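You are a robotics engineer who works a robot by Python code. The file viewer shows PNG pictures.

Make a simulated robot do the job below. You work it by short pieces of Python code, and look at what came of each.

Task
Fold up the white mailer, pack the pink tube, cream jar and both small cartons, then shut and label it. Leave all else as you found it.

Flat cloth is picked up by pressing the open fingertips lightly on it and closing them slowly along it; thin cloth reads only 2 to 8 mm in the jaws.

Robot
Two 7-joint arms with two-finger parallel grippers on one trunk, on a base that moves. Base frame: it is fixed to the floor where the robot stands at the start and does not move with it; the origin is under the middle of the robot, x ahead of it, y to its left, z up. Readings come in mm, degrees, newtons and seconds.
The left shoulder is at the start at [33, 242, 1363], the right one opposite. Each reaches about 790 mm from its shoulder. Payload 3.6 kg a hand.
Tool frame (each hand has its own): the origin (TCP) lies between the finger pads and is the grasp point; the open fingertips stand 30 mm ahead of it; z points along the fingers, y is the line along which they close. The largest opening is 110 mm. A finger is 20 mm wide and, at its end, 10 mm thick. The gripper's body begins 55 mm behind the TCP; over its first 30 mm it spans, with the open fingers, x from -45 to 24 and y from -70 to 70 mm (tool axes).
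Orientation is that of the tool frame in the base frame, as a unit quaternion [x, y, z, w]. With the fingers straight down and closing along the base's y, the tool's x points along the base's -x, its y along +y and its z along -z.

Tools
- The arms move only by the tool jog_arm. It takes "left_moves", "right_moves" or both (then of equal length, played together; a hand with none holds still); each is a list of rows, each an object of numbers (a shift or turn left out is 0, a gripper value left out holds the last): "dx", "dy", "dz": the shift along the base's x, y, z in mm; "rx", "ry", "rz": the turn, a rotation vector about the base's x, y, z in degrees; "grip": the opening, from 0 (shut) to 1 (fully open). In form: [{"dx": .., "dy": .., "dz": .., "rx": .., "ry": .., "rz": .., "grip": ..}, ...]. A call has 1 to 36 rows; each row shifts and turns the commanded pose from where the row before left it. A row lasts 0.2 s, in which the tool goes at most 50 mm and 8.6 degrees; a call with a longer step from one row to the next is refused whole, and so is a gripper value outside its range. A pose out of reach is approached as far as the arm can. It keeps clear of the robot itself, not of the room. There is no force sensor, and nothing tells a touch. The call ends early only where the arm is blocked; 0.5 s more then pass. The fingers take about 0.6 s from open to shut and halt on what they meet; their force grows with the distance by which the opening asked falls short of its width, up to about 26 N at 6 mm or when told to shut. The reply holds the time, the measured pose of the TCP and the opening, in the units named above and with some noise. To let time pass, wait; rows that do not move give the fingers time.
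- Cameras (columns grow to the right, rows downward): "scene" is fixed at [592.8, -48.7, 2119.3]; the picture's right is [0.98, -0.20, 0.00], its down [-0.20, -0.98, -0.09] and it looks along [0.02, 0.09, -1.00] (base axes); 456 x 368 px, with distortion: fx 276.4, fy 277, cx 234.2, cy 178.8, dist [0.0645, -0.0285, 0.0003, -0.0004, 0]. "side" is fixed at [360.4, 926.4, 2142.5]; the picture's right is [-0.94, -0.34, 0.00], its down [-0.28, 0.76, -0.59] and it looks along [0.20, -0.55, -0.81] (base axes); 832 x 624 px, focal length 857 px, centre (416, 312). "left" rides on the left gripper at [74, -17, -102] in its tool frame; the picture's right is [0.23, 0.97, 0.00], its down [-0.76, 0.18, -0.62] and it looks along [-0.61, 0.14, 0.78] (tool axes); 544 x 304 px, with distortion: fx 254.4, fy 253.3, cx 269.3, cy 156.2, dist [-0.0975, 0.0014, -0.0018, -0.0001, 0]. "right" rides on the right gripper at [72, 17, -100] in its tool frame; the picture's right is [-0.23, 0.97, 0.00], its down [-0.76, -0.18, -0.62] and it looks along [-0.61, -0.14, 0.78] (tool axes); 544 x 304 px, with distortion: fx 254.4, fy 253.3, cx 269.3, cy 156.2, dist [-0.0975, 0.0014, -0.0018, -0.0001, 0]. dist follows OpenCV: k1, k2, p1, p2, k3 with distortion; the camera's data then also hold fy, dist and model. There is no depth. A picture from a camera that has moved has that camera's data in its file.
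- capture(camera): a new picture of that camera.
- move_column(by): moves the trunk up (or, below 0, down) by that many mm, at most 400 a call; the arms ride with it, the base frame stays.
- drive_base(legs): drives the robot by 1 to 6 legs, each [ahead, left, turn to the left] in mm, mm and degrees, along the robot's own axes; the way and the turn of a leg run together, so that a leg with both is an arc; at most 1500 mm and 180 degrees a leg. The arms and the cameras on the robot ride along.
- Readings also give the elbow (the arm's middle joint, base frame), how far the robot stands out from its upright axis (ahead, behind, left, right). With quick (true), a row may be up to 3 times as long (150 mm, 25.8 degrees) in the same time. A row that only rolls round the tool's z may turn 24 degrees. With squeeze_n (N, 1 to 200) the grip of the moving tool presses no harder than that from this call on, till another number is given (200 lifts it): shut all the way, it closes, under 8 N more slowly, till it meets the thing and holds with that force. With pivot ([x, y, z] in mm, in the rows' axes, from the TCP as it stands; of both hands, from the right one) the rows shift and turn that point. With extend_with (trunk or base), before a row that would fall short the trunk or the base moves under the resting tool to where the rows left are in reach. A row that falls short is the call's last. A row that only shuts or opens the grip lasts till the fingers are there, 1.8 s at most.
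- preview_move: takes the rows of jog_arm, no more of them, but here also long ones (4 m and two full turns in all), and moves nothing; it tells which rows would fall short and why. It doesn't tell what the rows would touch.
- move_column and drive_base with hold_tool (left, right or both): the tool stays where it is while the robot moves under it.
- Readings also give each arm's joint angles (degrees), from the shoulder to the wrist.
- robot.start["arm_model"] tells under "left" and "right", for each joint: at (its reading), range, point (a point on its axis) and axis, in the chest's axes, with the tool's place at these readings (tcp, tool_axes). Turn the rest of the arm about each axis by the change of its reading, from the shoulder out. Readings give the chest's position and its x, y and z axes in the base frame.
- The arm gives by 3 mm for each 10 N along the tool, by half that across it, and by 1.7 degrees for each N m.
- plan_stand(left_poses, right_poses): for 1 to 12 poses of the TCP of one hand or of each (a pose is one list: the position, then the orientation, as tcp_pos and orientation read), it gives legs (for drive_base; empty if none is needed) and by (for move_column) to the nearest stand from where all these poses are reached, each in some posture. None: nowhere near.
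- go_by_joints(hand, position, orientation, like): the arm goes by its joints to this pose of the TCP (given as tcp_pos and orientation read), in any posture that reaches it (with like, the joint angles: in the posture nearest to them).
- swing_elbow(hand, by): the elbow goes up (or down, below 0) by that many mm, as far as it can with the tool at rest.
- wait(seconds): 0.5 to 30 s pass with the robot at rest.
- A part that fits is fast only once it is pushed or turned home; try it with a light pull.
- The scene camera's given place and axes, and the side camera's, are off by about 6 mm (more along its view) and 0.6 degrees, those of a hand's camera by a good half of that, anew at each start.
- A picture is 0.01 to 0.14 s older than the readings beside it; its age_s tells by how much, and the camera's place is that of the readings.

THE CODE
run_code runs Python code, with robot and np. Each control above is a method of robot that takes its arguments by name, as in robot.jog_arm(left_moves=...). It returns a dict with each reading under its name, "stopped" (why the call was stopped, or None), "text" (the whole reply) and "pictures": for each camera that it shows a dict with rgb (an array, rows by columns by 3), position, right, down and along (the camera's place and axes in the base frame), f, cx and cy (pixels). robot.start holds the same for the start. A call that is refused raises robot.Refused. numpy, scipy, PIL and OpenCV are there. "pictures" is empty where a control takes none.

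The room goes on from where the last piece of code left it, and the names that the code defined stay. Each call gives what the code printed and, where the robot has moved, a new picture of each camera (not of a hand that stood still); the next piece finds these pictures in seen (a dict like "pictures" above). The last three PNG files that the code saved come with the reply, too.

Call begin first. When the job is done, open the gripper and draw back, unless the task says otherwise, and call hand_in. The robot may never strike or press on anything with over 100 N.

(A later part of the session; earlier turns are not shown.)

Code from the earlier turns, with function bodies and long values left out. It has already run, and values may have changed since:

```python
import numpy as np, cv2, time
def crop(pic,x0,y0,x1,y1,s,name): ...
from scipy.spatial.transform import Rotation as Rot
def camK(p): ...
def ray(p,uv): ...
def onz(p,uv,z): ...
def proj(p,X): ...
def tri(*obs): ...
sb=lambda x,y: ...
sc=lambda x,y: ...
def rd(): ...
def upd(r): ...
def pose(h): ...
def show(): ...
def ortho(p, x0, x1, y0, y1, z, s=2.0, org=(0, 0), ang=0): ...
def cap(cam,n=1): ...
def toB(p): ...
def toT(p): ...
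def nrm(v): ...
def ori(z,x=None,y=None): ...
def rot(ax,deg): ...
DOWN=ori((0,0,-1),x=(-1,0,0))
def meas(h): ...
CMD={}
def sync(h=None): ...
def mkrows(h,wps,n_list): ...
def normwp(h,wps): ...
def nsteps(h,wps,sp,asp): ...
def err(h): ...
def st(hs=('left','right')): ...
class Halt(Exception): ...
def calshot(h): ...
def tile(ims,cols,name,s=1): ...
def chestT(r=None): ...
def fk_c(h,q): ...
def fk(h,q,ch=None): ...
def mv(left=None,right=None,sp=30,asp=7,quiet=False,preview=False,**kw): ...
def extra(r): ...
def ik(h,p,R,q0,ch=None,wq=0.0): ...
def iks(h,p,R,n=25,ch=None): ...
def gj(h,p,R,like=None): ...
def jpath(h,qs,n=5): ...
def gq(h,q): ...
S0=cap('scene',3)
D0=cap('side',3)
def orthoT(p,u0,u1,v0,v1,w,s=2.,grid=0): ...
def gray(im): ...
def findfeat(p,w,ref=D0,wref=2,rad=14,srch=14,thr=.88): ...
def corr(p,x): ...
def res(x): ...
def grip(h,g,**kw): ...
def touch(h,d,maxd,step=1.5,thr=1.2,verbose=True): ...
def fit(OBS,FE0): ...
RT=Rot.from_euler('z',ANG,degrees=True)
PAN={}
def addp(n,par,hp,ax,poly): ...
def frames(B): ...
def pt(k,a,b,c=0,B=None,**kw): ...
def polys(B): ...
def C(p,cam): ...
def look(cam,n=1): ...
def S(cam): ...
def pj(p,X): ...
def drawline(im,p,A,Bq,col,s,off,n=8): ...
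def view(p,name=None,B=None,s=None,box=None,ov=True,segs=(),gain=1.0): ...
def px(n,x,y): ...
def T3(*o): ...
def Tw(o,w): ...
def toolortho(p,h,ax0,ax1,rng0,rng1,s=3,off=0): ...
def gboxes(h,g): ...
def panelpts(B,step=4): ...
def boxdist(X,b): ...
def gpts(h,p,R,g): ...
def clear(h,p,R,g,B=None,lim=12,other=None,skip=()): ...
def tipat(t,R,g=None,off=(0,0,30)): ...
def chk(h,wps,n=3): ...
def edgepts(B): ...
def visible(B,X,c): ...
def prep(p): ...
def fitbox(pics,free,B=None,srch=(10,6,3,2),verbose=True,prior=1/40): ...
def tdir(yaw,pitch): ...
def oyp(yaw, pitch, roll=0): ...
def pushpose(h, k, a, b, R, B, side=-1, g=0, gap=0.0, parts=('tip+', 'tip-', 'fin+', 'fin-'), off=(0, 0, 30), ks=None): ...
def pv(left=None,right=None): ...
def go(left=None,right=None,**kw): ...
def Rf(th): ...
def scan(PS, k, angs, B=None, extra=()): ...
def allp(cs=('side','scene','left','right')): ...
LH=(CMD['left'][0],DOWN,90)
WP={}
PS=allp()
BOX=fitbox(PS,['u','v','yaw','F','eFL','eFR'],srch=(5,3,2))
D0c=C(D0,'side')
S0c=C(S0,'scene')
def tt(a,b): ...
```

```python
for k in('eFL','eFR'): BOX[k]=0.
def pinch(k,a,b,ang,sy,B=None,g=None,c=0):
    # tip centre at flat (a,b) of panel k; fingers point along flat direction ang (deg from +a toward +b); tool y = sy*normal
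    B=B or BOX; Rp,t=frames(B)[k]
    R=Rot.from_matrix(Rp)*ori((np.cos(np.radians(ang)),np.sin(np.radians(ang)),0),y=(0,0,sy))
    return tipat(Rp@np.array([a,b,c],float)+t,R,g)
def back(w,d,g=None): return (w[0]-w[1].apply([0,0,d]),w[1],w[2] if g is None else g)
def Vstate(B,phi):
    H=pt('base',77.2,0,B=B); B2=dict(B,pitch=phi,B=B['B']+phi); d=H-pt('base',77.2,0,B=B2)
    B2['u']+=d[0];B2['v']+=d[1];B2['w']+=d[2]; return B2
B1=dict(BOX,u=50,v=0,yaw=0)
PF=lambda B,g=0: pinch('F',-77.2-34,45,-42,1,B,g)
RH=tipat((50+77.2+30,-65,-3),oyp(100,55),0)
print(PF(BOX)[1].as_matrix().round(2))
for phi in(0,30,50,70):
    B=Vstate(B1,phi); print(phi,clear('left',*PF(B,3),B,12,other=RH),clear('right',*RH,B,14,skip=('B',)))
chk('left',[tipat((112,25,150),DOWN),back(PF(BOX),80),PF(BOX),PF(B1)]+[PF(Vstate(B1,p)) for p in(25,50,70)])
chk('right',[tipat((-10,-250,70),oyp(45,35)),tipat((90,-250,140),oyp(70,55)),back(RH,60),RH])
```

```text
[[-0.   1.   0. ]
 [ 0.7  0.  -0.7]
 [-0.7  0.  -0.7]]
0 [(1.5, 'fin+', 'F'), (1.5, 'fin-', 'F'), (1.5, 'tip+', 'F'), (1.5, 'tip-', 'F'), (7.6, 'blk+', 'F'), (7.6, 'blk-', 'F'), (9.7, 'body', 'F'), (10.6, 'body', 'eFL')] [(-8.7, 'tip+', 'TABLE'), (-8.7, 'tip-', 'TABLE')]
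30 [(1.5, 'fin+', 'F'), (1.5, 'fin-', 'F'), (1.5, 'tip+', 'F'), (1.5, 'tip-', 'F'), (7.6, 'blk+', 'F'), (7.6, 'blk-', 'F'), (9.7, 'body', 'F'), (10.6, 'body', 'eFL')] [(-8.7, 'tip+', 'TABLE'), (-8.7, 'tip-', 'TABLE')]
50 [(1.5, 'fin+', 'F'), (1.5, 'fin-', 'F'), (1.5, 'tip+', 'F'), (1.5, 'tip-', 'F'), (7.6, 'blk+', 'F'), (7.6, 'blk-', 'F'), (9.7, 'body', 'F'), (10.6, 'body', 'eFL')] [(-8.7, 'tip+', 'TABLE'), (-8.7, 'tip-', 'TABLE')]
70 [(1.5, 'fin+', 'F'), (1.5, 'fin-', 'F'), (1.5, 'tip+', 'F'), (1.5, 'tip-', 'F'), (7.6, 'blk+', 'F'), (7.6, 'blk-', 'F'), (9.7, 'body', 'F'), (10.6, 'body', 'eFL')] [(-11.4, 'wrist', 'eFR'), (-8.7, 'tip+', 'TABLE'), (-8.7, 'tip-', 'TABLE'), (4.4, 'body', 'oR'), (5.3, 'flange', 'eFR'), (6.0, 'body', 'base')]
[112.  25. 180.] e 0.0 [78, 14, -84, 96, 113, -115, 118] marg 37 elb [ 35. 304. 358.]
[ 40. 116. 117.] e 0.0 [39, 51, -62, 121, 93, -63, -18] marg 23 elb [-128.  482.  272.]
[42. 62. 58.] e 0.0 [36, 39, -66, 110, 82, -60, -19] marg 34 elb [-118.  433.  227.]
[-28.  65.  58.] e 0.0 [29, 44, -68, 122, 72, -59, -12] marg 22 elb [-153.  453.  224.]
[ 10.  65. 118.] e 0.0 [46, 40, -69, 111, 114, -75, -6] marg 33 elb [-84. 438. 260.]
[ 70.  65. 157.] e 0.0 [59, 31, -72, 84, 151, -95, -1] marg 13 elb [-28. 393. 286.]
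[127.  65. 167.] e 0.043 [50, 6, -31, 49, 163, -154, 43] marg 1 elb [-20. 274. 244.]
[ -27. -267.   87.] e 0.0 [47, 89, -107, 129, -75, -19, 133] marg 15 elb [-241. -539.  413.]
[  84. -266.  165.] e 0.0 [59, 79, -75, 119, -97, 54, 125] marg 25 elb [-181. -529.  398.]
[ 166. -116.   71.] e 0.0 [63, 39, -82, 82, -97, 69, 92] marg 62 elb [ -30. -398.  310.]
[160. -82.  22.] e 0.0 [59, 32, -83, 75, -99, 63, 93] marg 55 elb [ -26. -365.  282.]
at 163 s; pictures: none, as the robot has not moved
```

```python
def holdpose(h,xy,R,depth,g=0,w=3.0):
    p=np.array([xy[0],xy[1],0.])-R.apply([0,0,30]); G=gpts(h,p,R,g); lo=min(G['tip+'][:,2].min(),G['tip-'][:,2].min())
    p[2]+=w-depth-lo; return (p,R,g)
def up(w,d,g=None): return (w[0]+[0,0,d],w[1],w[2] if g is None else g)
go(right=[tipat((-20,-110,45),Rf(60)),tipat((-30,-260,60),oyp(35,32)),tipat((60,-300,130),oyp(35,55))])
go(left=[tipat((113,25,150),DOWN,40)])
w=PF(BOX,30)
go(left=[back(w,75),back(w,30)])
PS=allp(); BOX=fitbox(PS,['u','v','yaw','F'],srch=(4,2)); view(PS[2],'a.png')
```

```text
right tcp [  46.4 -310.5  151.5] tip [  60.4 -300.6  126.8] err [ 0.5 -0.6 -3.1] [-0.1  0.3  0.1] open 0.0 q [38, 93, -67, 134, 64, -37, 31] elb [-235. -539.  441.]
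left tcp [113.3  25.  181.2] tip [113.3  25.  151.2] err [0.3 0.  1.2] [-0.1  0.1 -0.1] open 40.3 q [79, 14, -85, 96, 113, -113, 118] elb [ 39. 307. 363.]
left tcp [40.3 81.3 80.4] tip [41.1 61.3 58. ] err [-0.7 -0.9  0.3] [ 0.2  0.2 -0. ] open 30.1 q [39, 44, -68, 115, 85, -60, -17] elb [-112.  453.  250.]
fit {'u': 121.3, 'v': -0.9, 'yaw': 1.4, 'F': (89.1, 156)} med 0.29
at 172 s; pictures: scene, right, left, side, a.png
```

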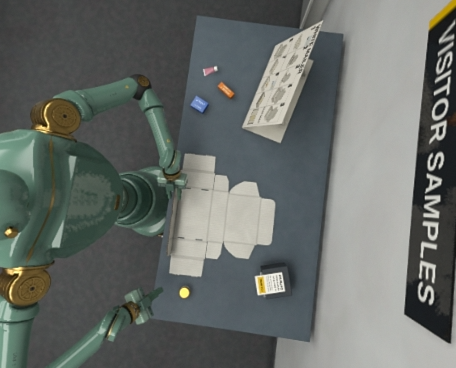

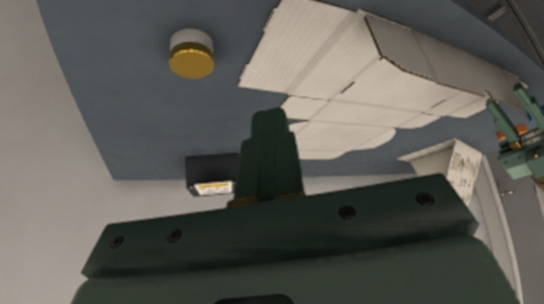

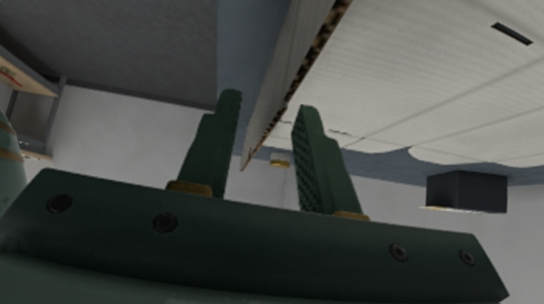

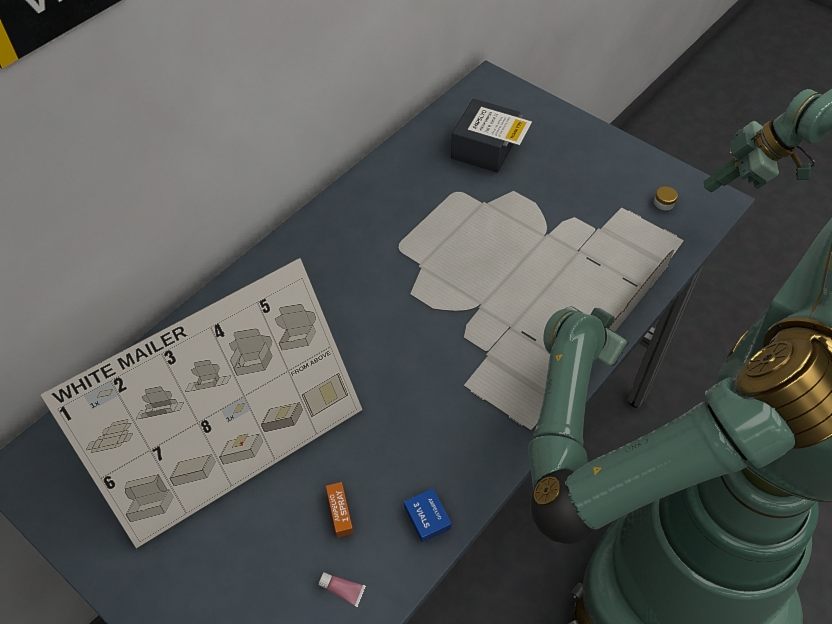

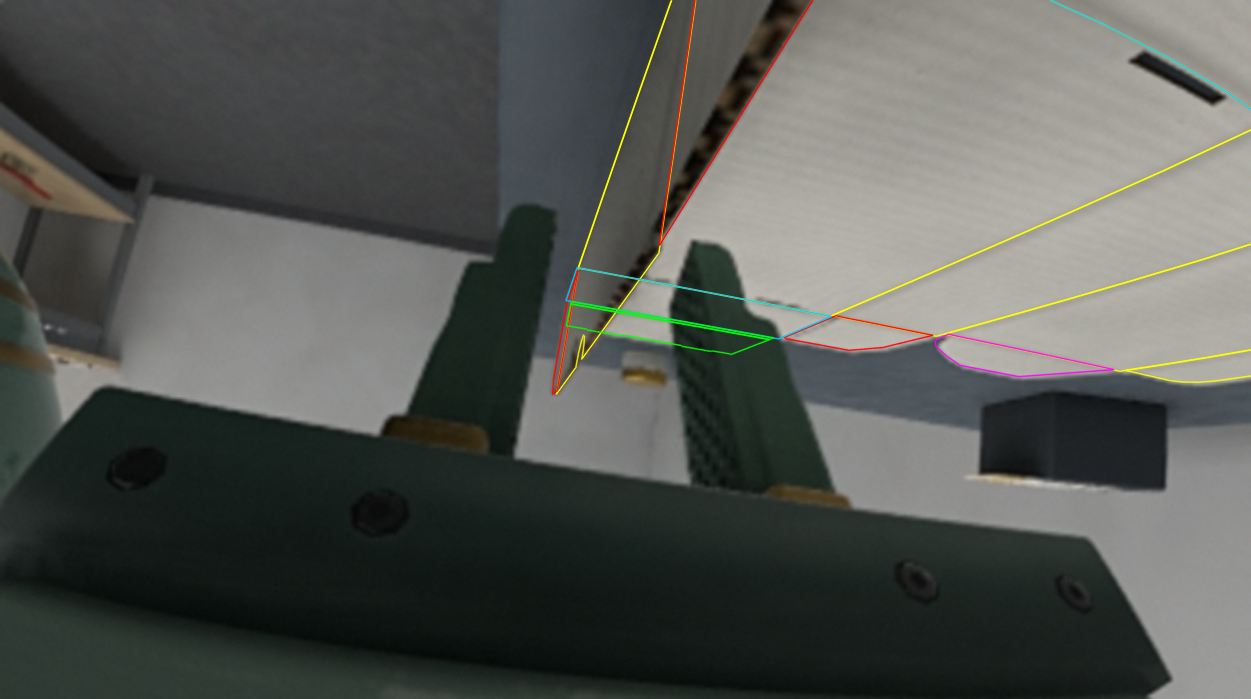

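```python
BOX['w']=3.0
for P in PAN.values(): P['pts'][:,2]=-1.5
_pinch=pinch
def pinch(k,a,b,ang,sy,B=None,g=None,c=-1.5): return _pinch(k,a,b,ang,sy,B,g,c)
BOX=fitbox(PS,['u','v','yaw','F'],srch=(3,2))
B1=dict(BOX,u=50,v=0,yaw=0)
PF=lambda B,g=0: pinch('F',-77.2-37,42,-45,1,B,g)
print(clear('left',*PF(BOX,3),BOX,12))
go(left=[PF(BOX,30)],sp=15); print(grip('left',0))
go(left=[up(PF(BOX),2),up(PF(B1),2),PF(B1)],sp=15)
BOX=dict(B1); PS=allp(); BOX=fitbox(PS,['u','v','yaw','F']); view(PS[0],'a.png')
RH=holdpose('right',pt('B',77.2+28,-85)[:2],oyp(103,42),4.5)
for phi in(0,30,50,65):
    B=Vstate(BOX,phi); print(phi,clear('right',*RH,B,14,skip=('B',)))
print(pv(left=[PF(Vstate(BOX,p)) for p in(10,20,30,40,50,60,66)]))
print(pv(right=[up(back(RH,20),60),up(RH,10),RH]))
```

```text
fit {'u': 121.0, 'v': -0.8, 'yaw': 1.4, 'F': (88.8, 154)} med 0.28
[(1.5, 'fin+', 'F'), (1.5, 'fin-', 'F'), (1.5, 'tip+', 'F'), (1.5, 'tip-', 'F'), (7.4, 'blk+', 'F'), (7.4, 'blk-', 'F'), (8.0, 'cam', 'eFL'), (8.6, 'body', 'F'), (9.6, 'body', 'eFL')]
left tcp [39.6 58.8 61.7] tip [40.5 37.6 40.5] err [ 0.  -1.7  0.5] [ 0.   0.1 -0. ] open 30.1 q [37, 40, -68, 111, 83, -55, -22] elb [-116.  437.  231.]
2.8
left tcp [-30.1  62.6  62.4] tip [-29.7  41.3  41.2] err [-0.2 -0.6  1.2] [-0.   0.2 -0.1] open 2.9 q [30, 45, -70, 122, 72, -54, -15] elb [-151.  459.  230.]
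fit {'u': 47.9, 'v': 1.3, 'yaw': -0.1, 'F': (90.3, 67)} med 0.3
0 [(-1.5, 'tip+', 'TABLE'), (-1.5, 'tip-', 'TABLE'), (12.4, 'tip+', 'eBR'), (14.0, 'tip-', 'eBR')]
30 [(-1.5, 'tip+', 'TABLE'), (-1.5, 'tip-', 'TABLE'), (12.4, 'tip+', 'eBR'), (14.0, 'tip-', 'eBR')]
50 [(-1.5, 'tip+', 'TABLE'), (-1.5, 'tip-', 'TABLE'), (12.4, 'tip+', 'eBR'), (14.0, 'tip-', 'eBR')]
65 [(-1.5, 'tip+', 'TABLE'), (-1.5, 'tip-', 'TABLE'), (10.8, 'body', 'oR'), (12.4, 'tip+', 'eBR'), (14.0, 'tip-', 'eBR')]
every row is in reach
every row is in reach
at 175 s; pictures: scene, left, side, a.png
```

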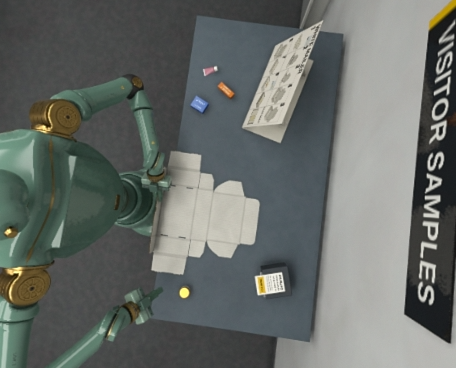

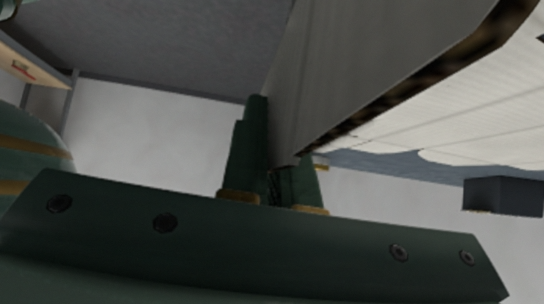

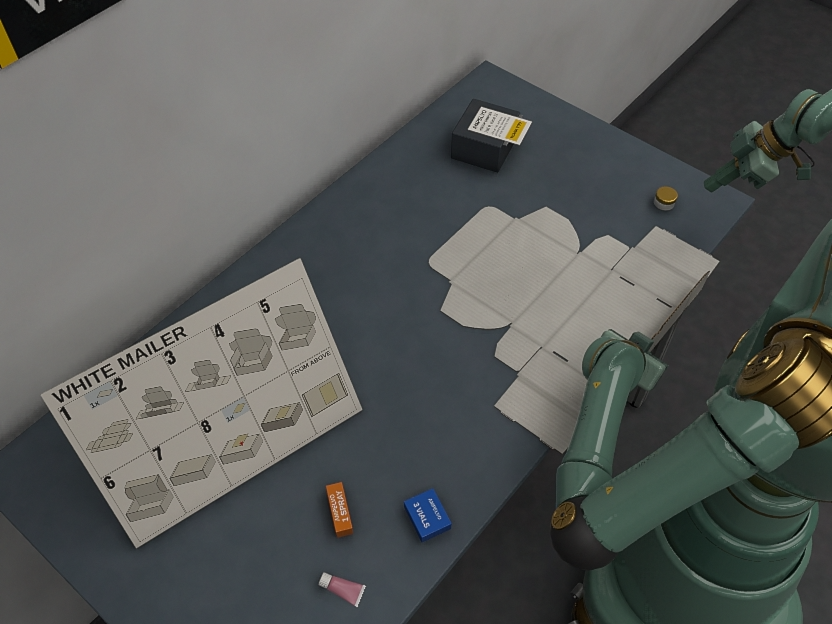

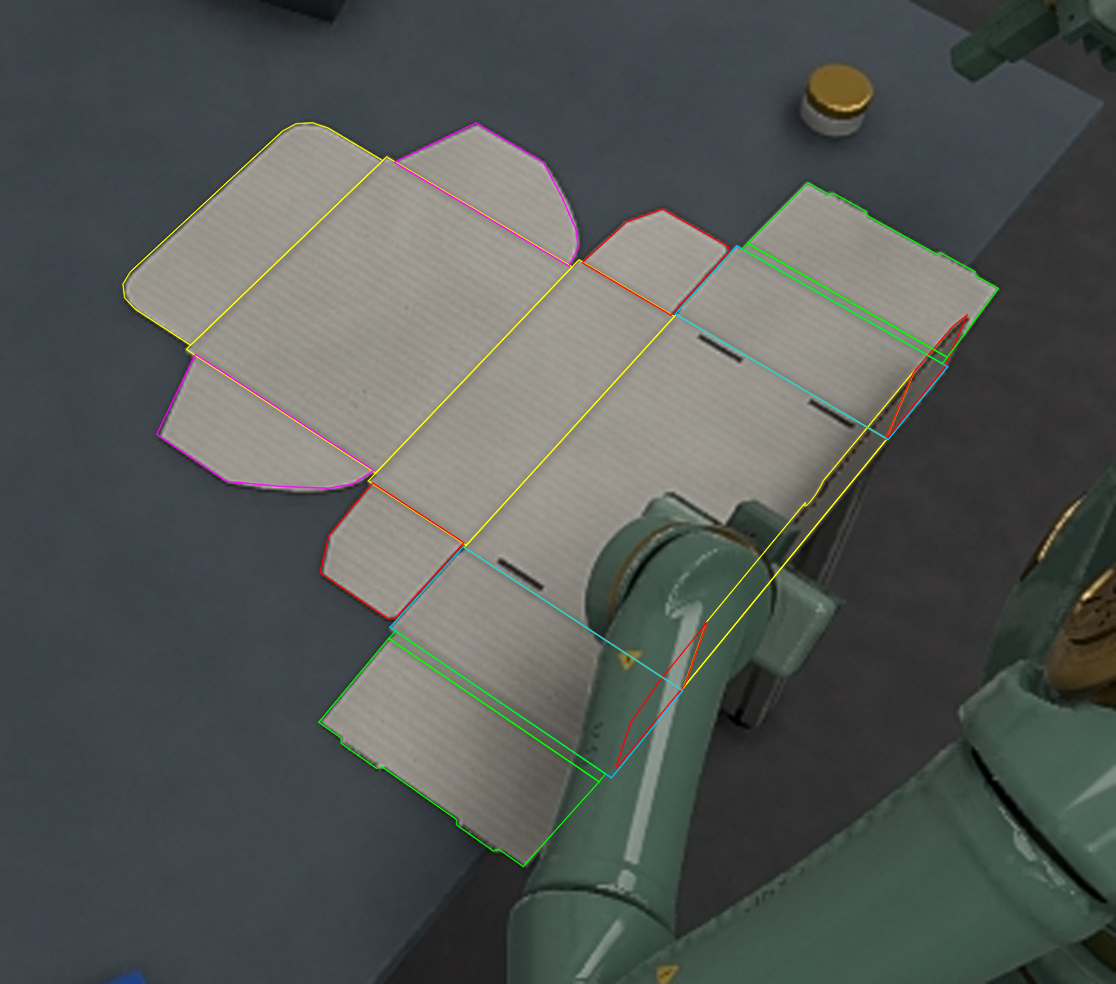

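```python
def about(w,P0,ax,deg,g=None):
    Q=rot(ax,deg); return (Q.apply(w[0]-P0)+P0,Q*w[1],g)
def armclear(h,B=None,q=None):
    q=rd()[h+'_joint angles'] if q is None else q; pts=fk(h,q)[2]; X=np.vstack(list(panelpts(B or BOX).values())); out=[]
    for A,Bq,r in((pts[1],pts[3],55),(pts[3],pts[5],45)):
        d=Bq-A; s=np.clip((X-A)@d/(d@d),0,1); out.append(round(float(np.linalg.norm(X-A-s[:,None]*d,axis=1).min()-r)))
    return out
go(right=[up(back(RH,20),60),up(RH,12)]); go(right=[RH],sp=8)
print(armclear('right',Vstate(BOX,66)))
L0=CMD['left']; BV=dict(BOX); H0=pt('base',77.2,0); AX=pt('base',77.2,1)-H0
go(left=[about(L0,H0,AX,p) for p in(5,10,20,30,35)],sp=12,asp=4); st(['right'])
BOX=Vstate(BV,35); PS=allp(); view(PS[0],'a.png'); view(PS[3],'b.png')
```

```text
right tcp [ 157.7 -105.5   37.1] tip [152.7 -83.9  16.9] err [-0.2  0.2 -0.9] [-0.3  0.1  0.1] open 0.0 q [49, 33, -65, 70, 127, -76, -66] elb [ -52. -374.  252.]
right tcp [ 158.1 -105.3   29.4] tip [153.1 -83.5   9.4] err [0.2 0.4 3.4] [ 0.1 -0.1 -0.1] open 0.0 q [48, 32, -65, 68, 128, -77, -68] elb [ -51. -369.  252.]
[136, 24]
left tcp [ 30.1  62.4 139.6] tip [ 18.5  41.2 121.8] err [-1.4 -0.6 -0. ] [ 0.1 -0.4  0.2] open 2.9 q [52, 39, -71, 104, 129, -77, -7] elb [-64. 430. 274.]
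right tcp [ 158.2 -105.    29.5] tip [153.3 -83.2   9.6] err [0.3 0.7 3.5] [ 0.4 -0.1 -0.2] open 0.0 q [48, 32, -64, 68, 128, -77, -68] elb [ -53. -370.  252.]
at 181 s; pictures: scene, right, left, side, a.png, b.png
```

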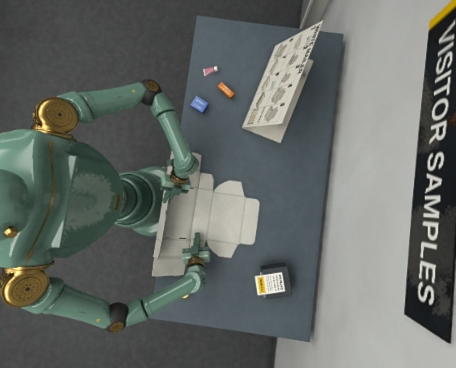

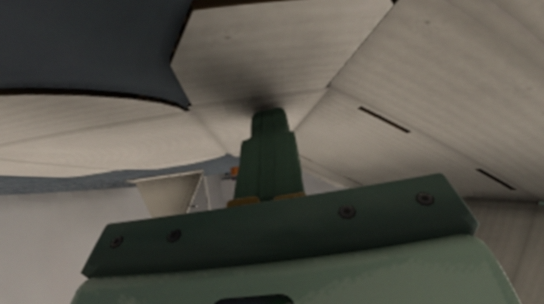

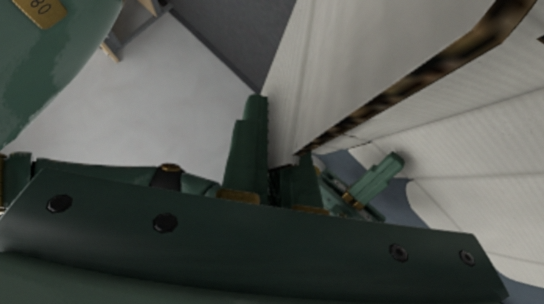

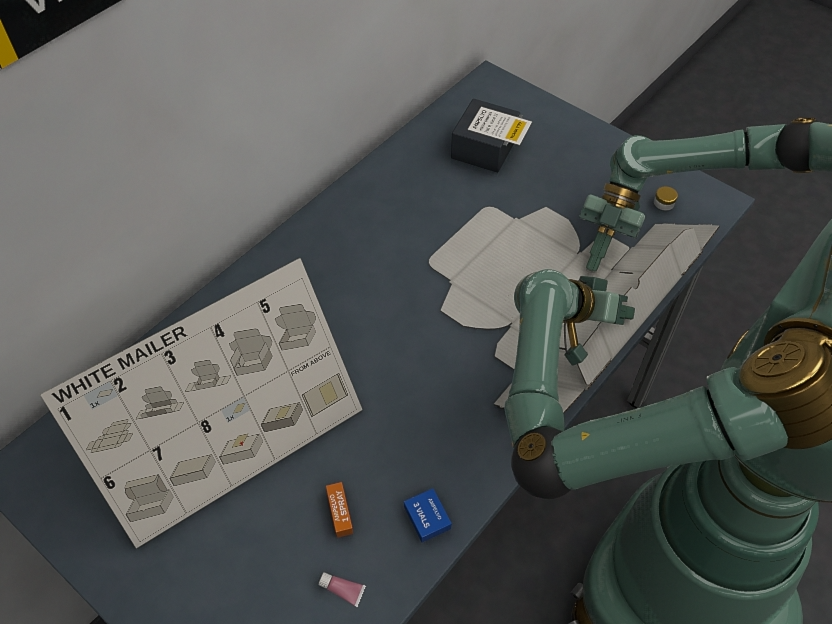

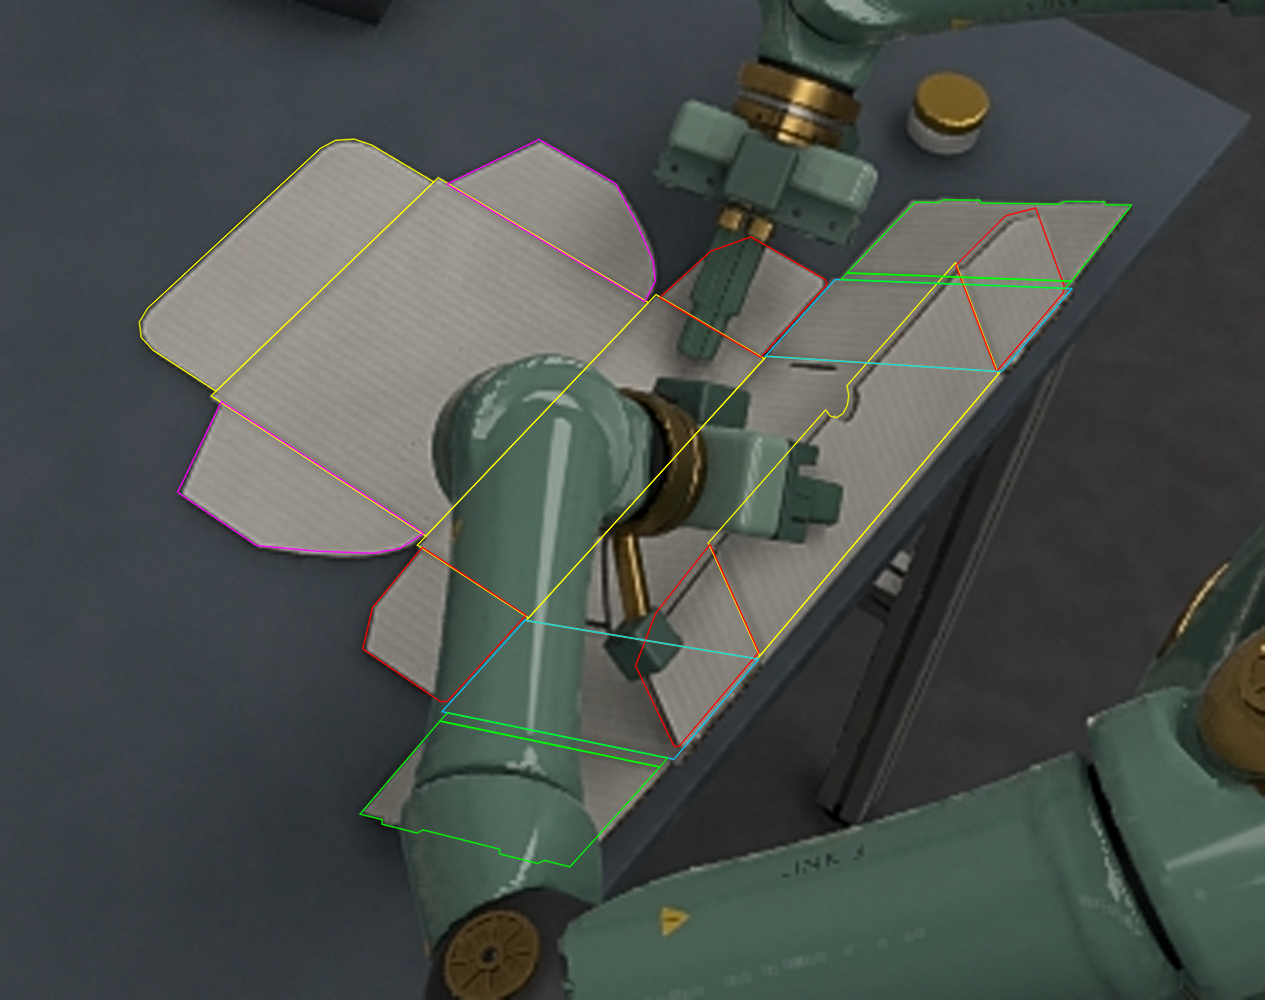

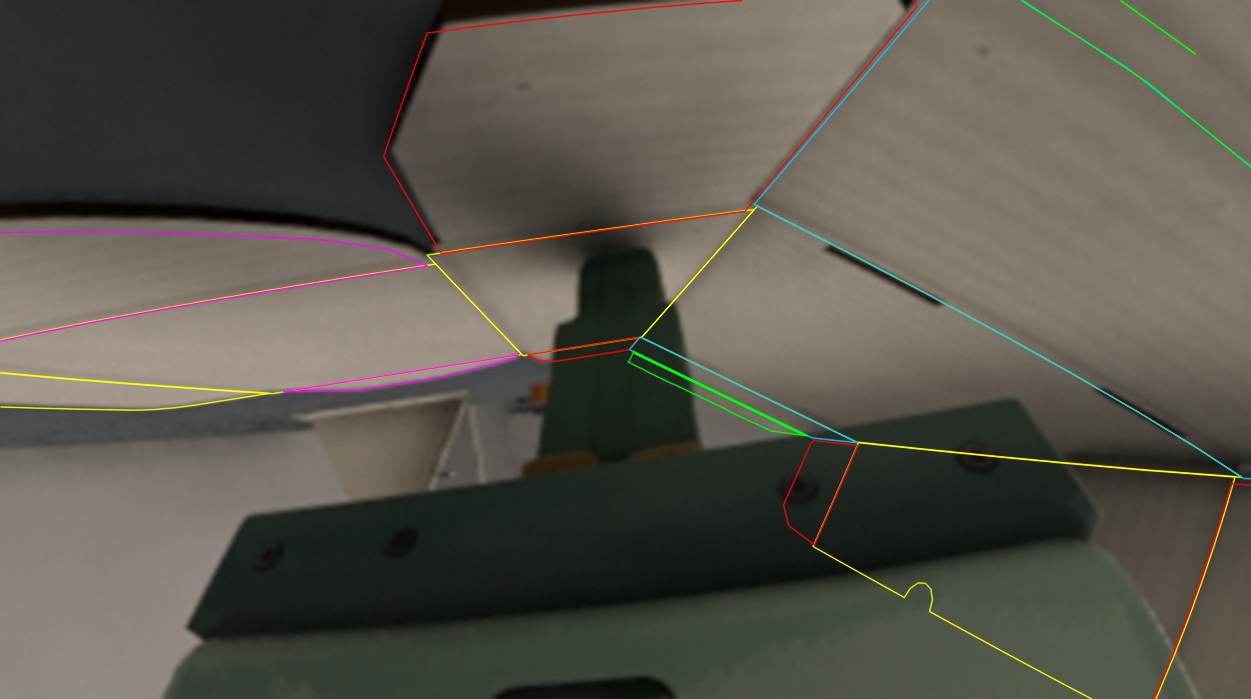

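```python
go(left=[about(L0,H0,AX,p) for p in(40,45,50,55)],sp=12,asp=4); print(armclear('left',Vstate(BV,55)))
go(left=[about(L0,H0,AX,p) for p in(60,65)],sp=12,asp=4); print(armclear('left',Vstate(BV,65))); st(['right'])
BOX=Vstate(BV,65); view(look('side'),'a.png')
go(left=[about(L0,H0,AX,p) for p in(60,50,40,34)],sp=12,asp=4)
BOX=Vstate(BV,34)
# lift the holding hand and take it out to the right, clear of the rising lid
w1=up(RH,25); w2=tipat((150,-230,130),oyp(95,45)); w3=tipat((110,-290,190),oyp(70,55))
for w in(w1,w2,w3): print(clear('right',*w[:2],0,BOX,15))
go(right=[w1,w2,w3])
view(look('side'),'b.png')
```

```text
left tcp [ 83.9  62.8 163.8] tip [ 66.8  41.7 151.1] err [ 0.  -0.2  0.3] [ 0.1 -0.4 -0.2] open 2.9 q [60, 29, -73, 80, 156, -96, -1] elb [-21. 388. 289.]
[156, 77]
left tcp [112.   62.1 169. ] tip [ 93.   41.1 159.3] err [-0.4 -0.7  0.8] [ 0.4 -0.3 -0.2] open 2.9 q [57, 21, -63, 64, 164, -115, 12] elb [-11. 345. 273.]
[117, 58]
right tcp [ 158.1 -105.1   29.7] tip [153.2 -83.2   9.8] err [0.2 0.6 3.7] [ 0.4 -0.1 -0.2] open 0.0 q [48, 32, -64, 68, 128, -77, -68] elb [ -53. -370.  252.]
left tcp [ 29.7  62.7 138.7] tip [ 18.2  41.4 120.9] err [ 0.5 -0.4  0.7] [-0.1  0.1  0.3] open 2.8 q [39, 34, -54, 104, 124, -91, 1] elb [-91. 408. 230.]
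[]
[]
[]
right tcp [ 103.7 -303.6  213.2] tip [ 109.9 -287.6  188.6] err [-0.4  2.5 -1.4] [-0.2 -0.2 -0.5] open 0.0 q [52, 82, -59, 114, 123, -66, -28] elb [-189. -535.  406.]
at 189 s; pictures: scene, right, side, a.png, b.png
```

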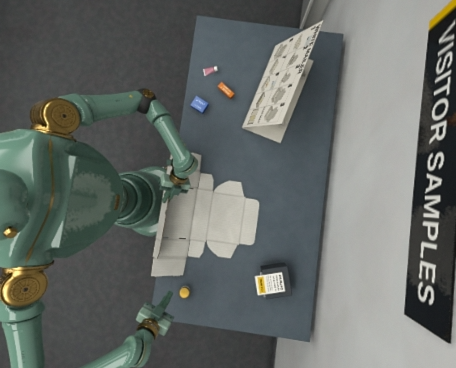

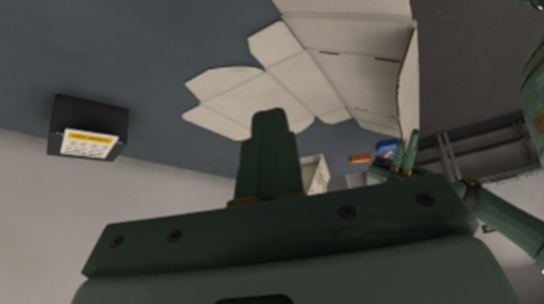

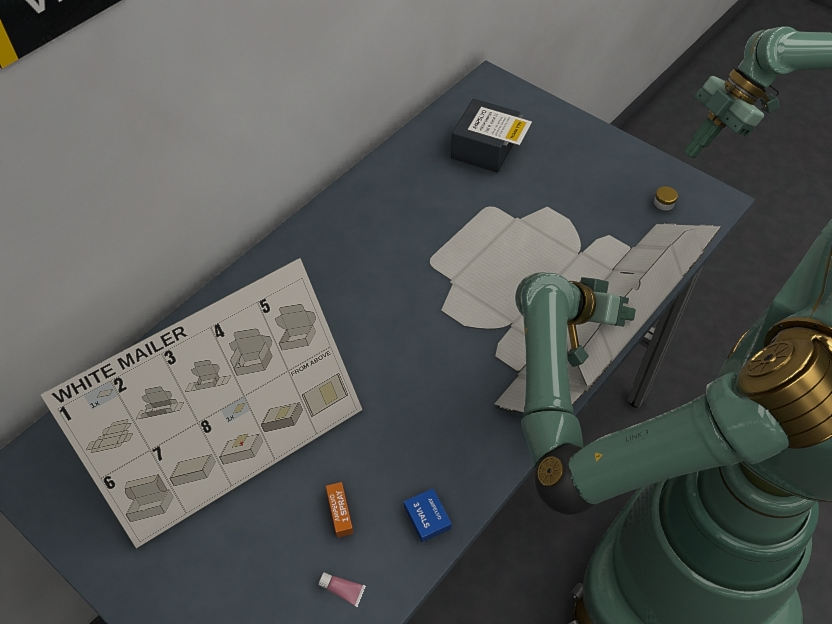

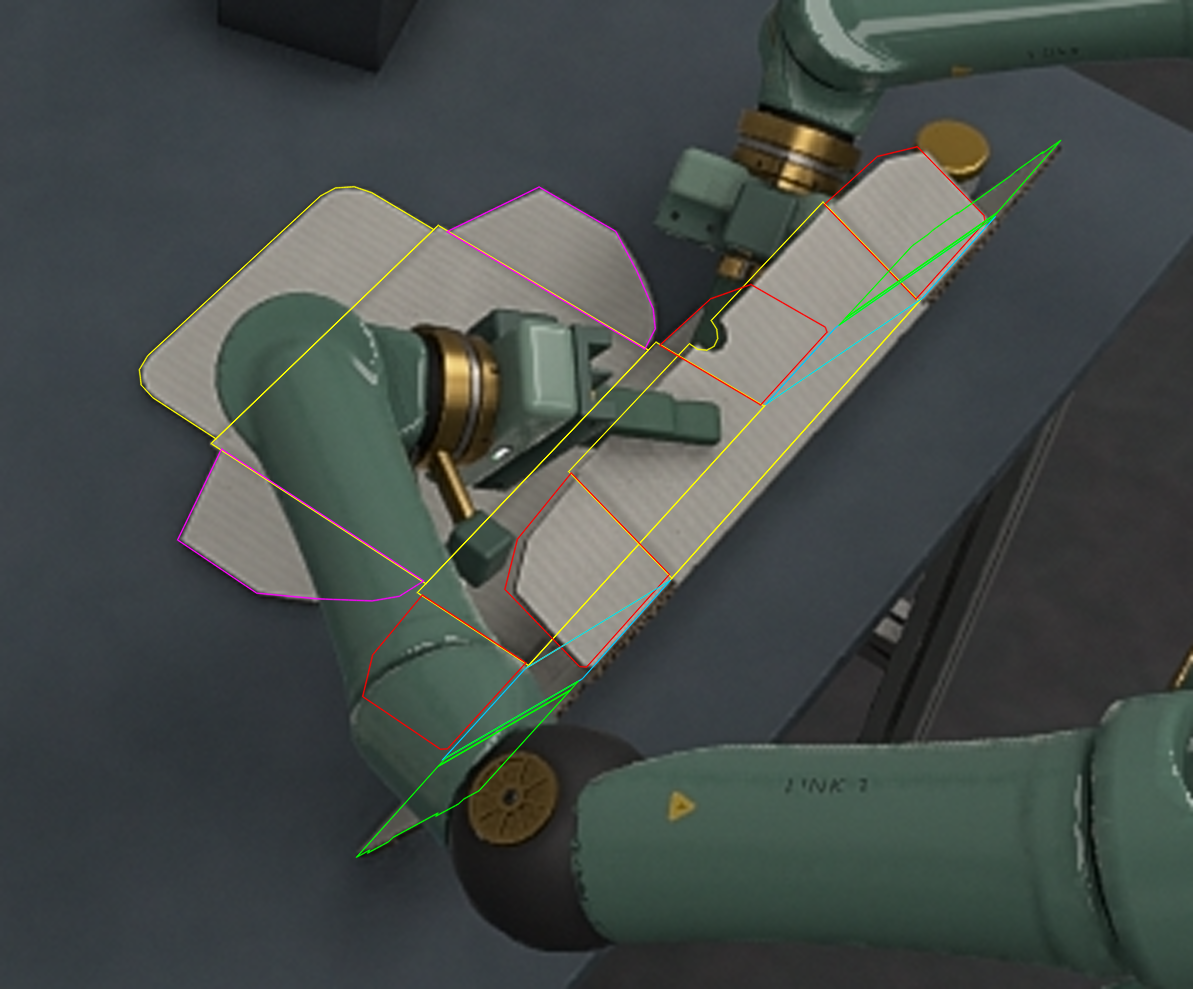

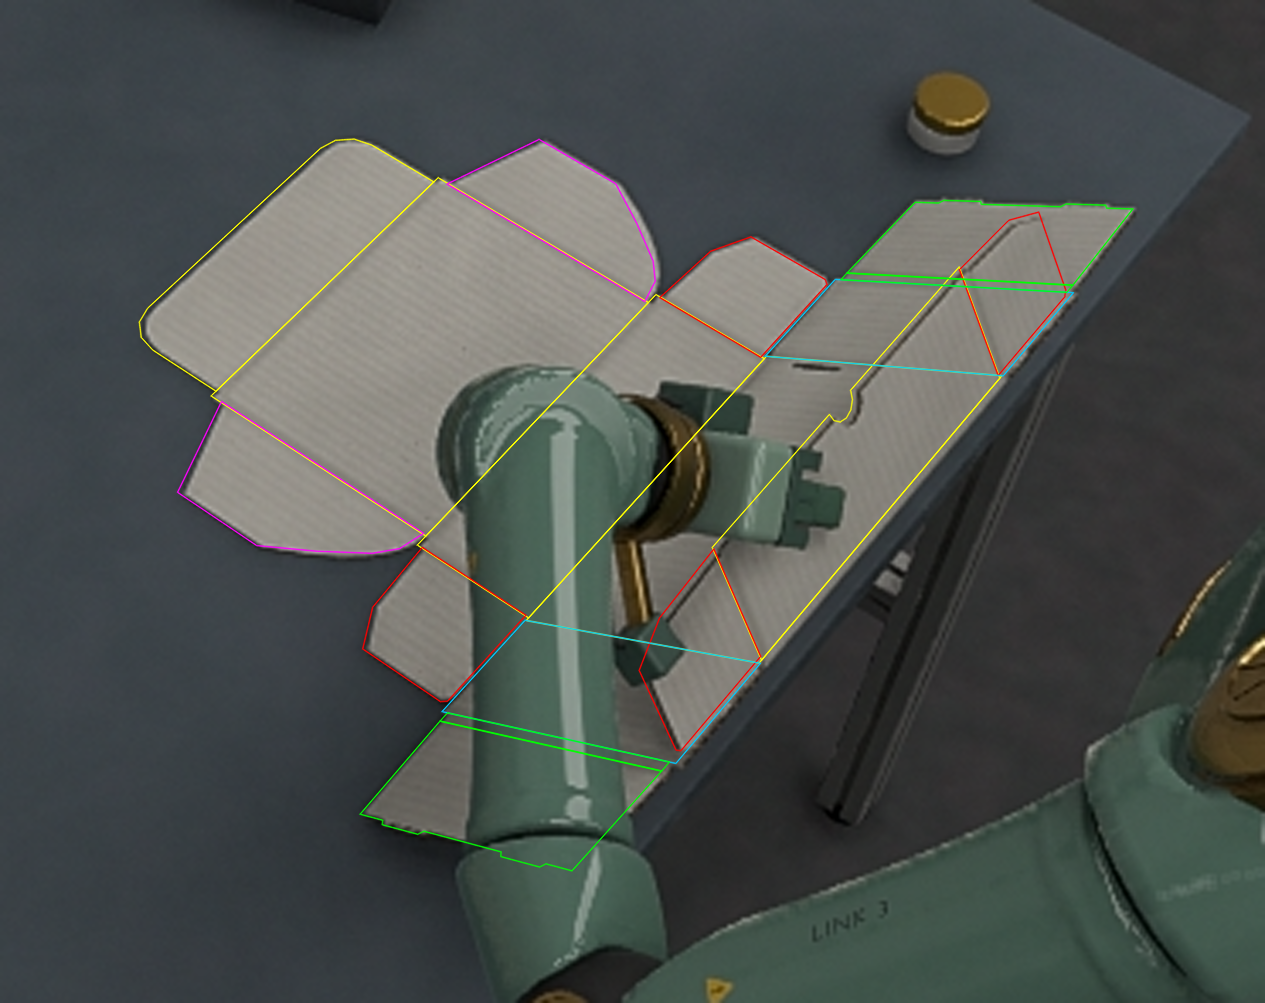

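```python
go(left=[about(L0,H0,AX,p) for p in(25,15,5,0)],sp=12,asp=4)
BOX=dict(BV); PS=allp(); BOX['B']=scan(PS,'B',np.arange(5,45,1.5))
BOX=fitbox(PS,['u','v','yaw','F','B','lid'],srch=(6,3,2)); view(PS[0],'a.png')
PPs=[panelpts(dict(BOX,B=b)) for b in(100,115,125,136)]
Xo=np.vstack([v for PP in PPs for k,v in PP.items() if k not in('base','oR','oL','iL','iR','rL','rR')])
Xo=Xo[(Xo[:,1]<0)][::2]
res_=[]
for a in(-35,-25,-15,-5):
  for b in(-105,-85):
    for yaw in(75,82,90,98):
      for pitch in(15,20,25,30,38):
        for roll in(180,0):
            R=oyp(yaw,pitch,roll); w=holdpose('right',pt('base',a,b)[:2],R,0)
            G=gpts('right',*w); lo=min(v[:,2].min() for n,v in G.items() if n[:3] not in('tip','fin'))-3
            Y=R.inv().apply(Xo-w[0]); d=min(boxdist(Y,bb).min() for bb in gboxes('right',0).values())
            res_.append((round(min(d,lo),1),round(d,1),round(lo,1),a,b,yaw,pitch,roll))
res_.sort(reverse=True)
for r_ in res_[:12]: print(r_)
print([r_ for r_ in res_ if r_[-1]==0][:5])
```

```text
left tcp [-29.9  62.3  62.6] tip [-29.4  41.1  41.4] err [ 0.  -0.9  1.4] [-0.   0.   0.2] open 2.8 q [12, 38, -49, 122, 76, -70, -21] elb [-204.  430.  188.]
fit {'u': 47.8, 'v': 0.5, 'yaw': -0.1, 'F': (90.6, 110), 'B': (28.9, 281), 'lid': (-1.8, 308)} med 0.26
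(np.float64(2.4), np.float64(2.4), np.float64(5.9), -5, -105, 82, 25, 180)
(np.float64(-2.4), np.float64(2.4), np.float64(-2.4), -5, -105, 82, 20, 180)
(np.float64(-2.6), np.float64(-2.6), np.float64(-2.4), -35, -105, 98, 20, 180)
(np.float64(-2.7), np.float64(-2.7), np.float64(14.2), -5, -105, 82, 30, 180)
(np.float64(-2.8), np.float64(-2.8), np.float64(5.9), -35, -105, 98, 25, 180)
(np.float64(-3.8), np.float64(-3.8), np.float64(5.9), -15, -105, 90, 25, 180)
(np.float64(-3.8), np.float64(-3.8), np.float64(5.9), -25, -105, 90, 25, 180)
(np.float64(-3.8), np.float64(-3.8), np.float64(-2.4), -25, -85, 90, 20, 180)
(np.float64(-3.8), np.float64(-3.8), np.float64(-2.4), -25, -105, 90, 20, 180)
(np.float64(-4.0), np.float64(-4.0), np.float64(-2.4), -15, -105, 90, 20, 180)
(np.float64(-4.2), np.float64(-4.2), np.float64(-2.4), -35, -85, 98, 20, 180)
(np.float64(-4.8), np.float64(-4.8), np.float64(14.2), -25, -105, 90, 30, 180)
[(np.float64(-6.7), np.float64(-6.7), np.float64(7.6), -5, -105, 90, 38, 0), (np.float64(-7.1), np.float64(-7.1), np.float64(7.6), -15, -105, 98, 38, 0), (np.float64(-8.8), np.float64(-8.8), np.float64(7.6), -5, -105, 82, 38, 0), (np.float64(-8.9), np.float64(-8.9), np.float64(7.6), -5, -105, 98, 38, 0), (np.float64(-9.4), np.float64(-9.4), np.float64(7.6), -25, -105, 98, 38, 0)]
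at 192 s; pictures: scene, left, side, a.png
```

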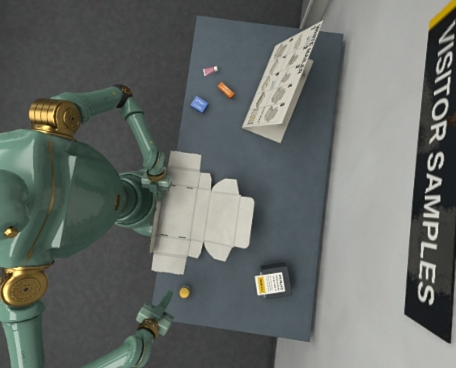

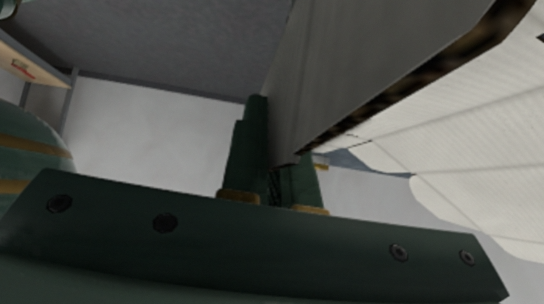

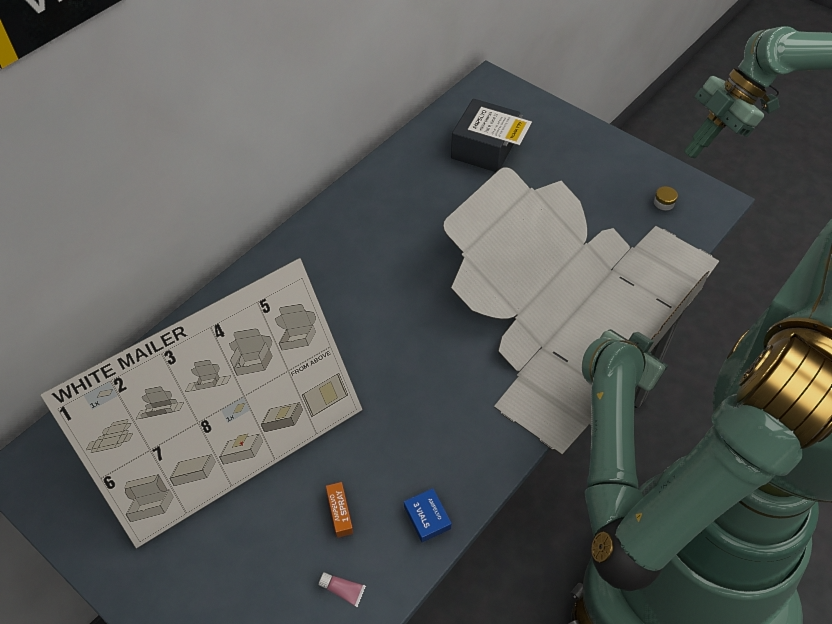

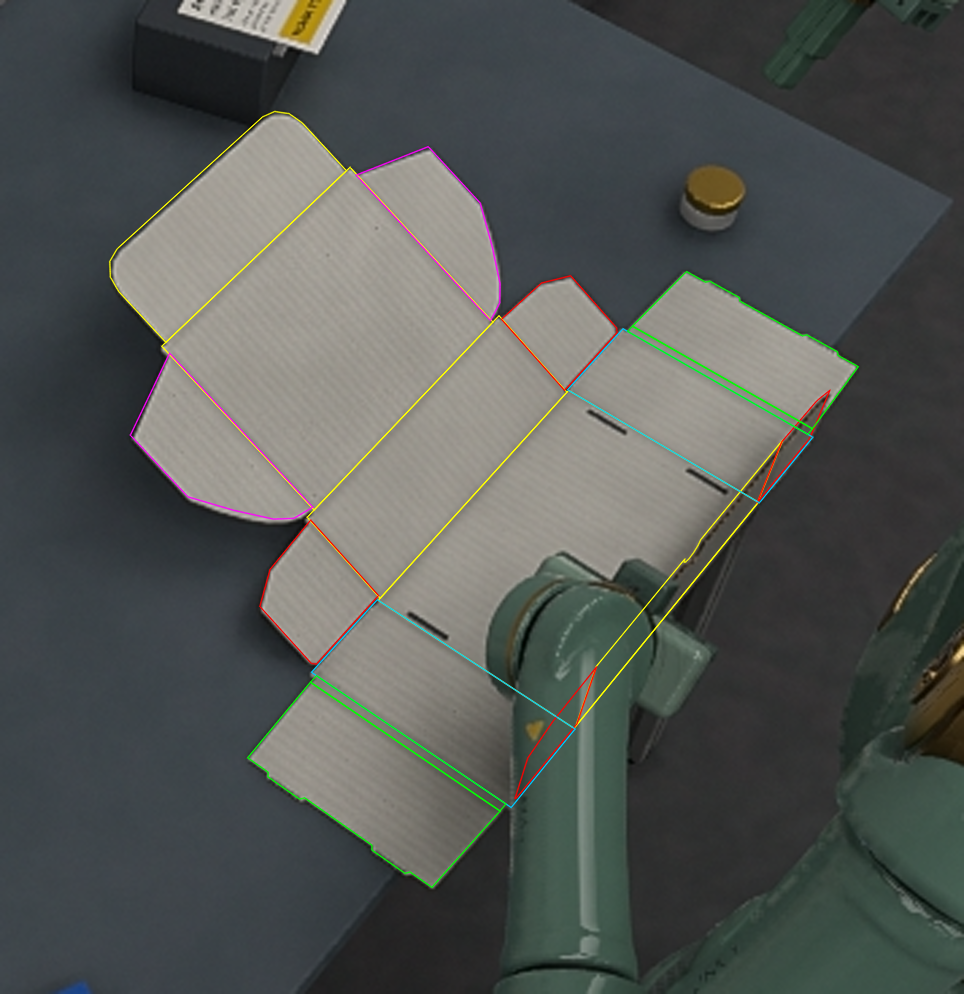

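```python
res_=[]
for a in(-20,-5,10):
  for b in(-140,-155,-170):
    for yaw in(75,90):
      for pitch in(38,45,52,60):
            R=oyp(yaw,pitch,0); w=holdpose('right',pt('base',a,b)[:2],R,0)
            Y=R.inv().apply(Xo-w[0]); d=min(boxdist(Y,bb).min() for bb in gboxes('right',0).values())
            res_.append((round(float(d),1),a,b,yaw,pitch))
res_.sort(reverse=True); print(res_[:14])
Sc=PS[1];Sd=PS[0]
for z in(250,300,350,400): print(z,toT(onz(Sc,(120,198),850+z)).round())
# chest silhouette in the side picture, cut with the plane v=14
for uv in[(832,225),(800,262),(770,295),(745,330),(730,365),(729,395),(742,420)]:
    c,d=ray(Sd,uv); c=toT(c); d=RT.inv().apply(d); print(uv,(c+d*(14-c[1])/d[1]).round())
view(Sd,'a.png',box=(560,150,832,520),ov=False,gain=1.4)
```

```text
[(40.2, -20, -170, 90, 38), (29.5, -20, -170, 75, 38), (28.9, -5, -170, 90, 38), (28.8, -20, -170, 90, 45), (27.9, -5, -170, 75, 38), (27.8, -5, -170, 90, 45), (27.2, -20, -170, 75, 45), (25.2, -5, -155, 90, 38), (25.2, -20, -155, 90, 38), (23.8, -5, -170, 75, 45), (20.3, 10, -170, 75, 38), (18.5, 10, -170, 75, 45), (18.1, -20, -155, 75, 38), (17.7, 10, -155, 75, 38)]
250 [-113.   35.  250.]
300 [-93.  37. 300.]
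350 [-72.  39. 350.]
400 [-52.  42. 400.]
(832, 225) [-191.   14.  471.]
(800, 262) [-179.   14.  387.]
(770, 295) [-166.   14.  300.]
(745, 330) [-158.   14.  204.]
(730, 365) [-164.   14.  108.]
(729, 395) [-185.   14.   35.]
(742, 420) [-224.   14.   -8.]
at 192 s; pictures: a.png
```

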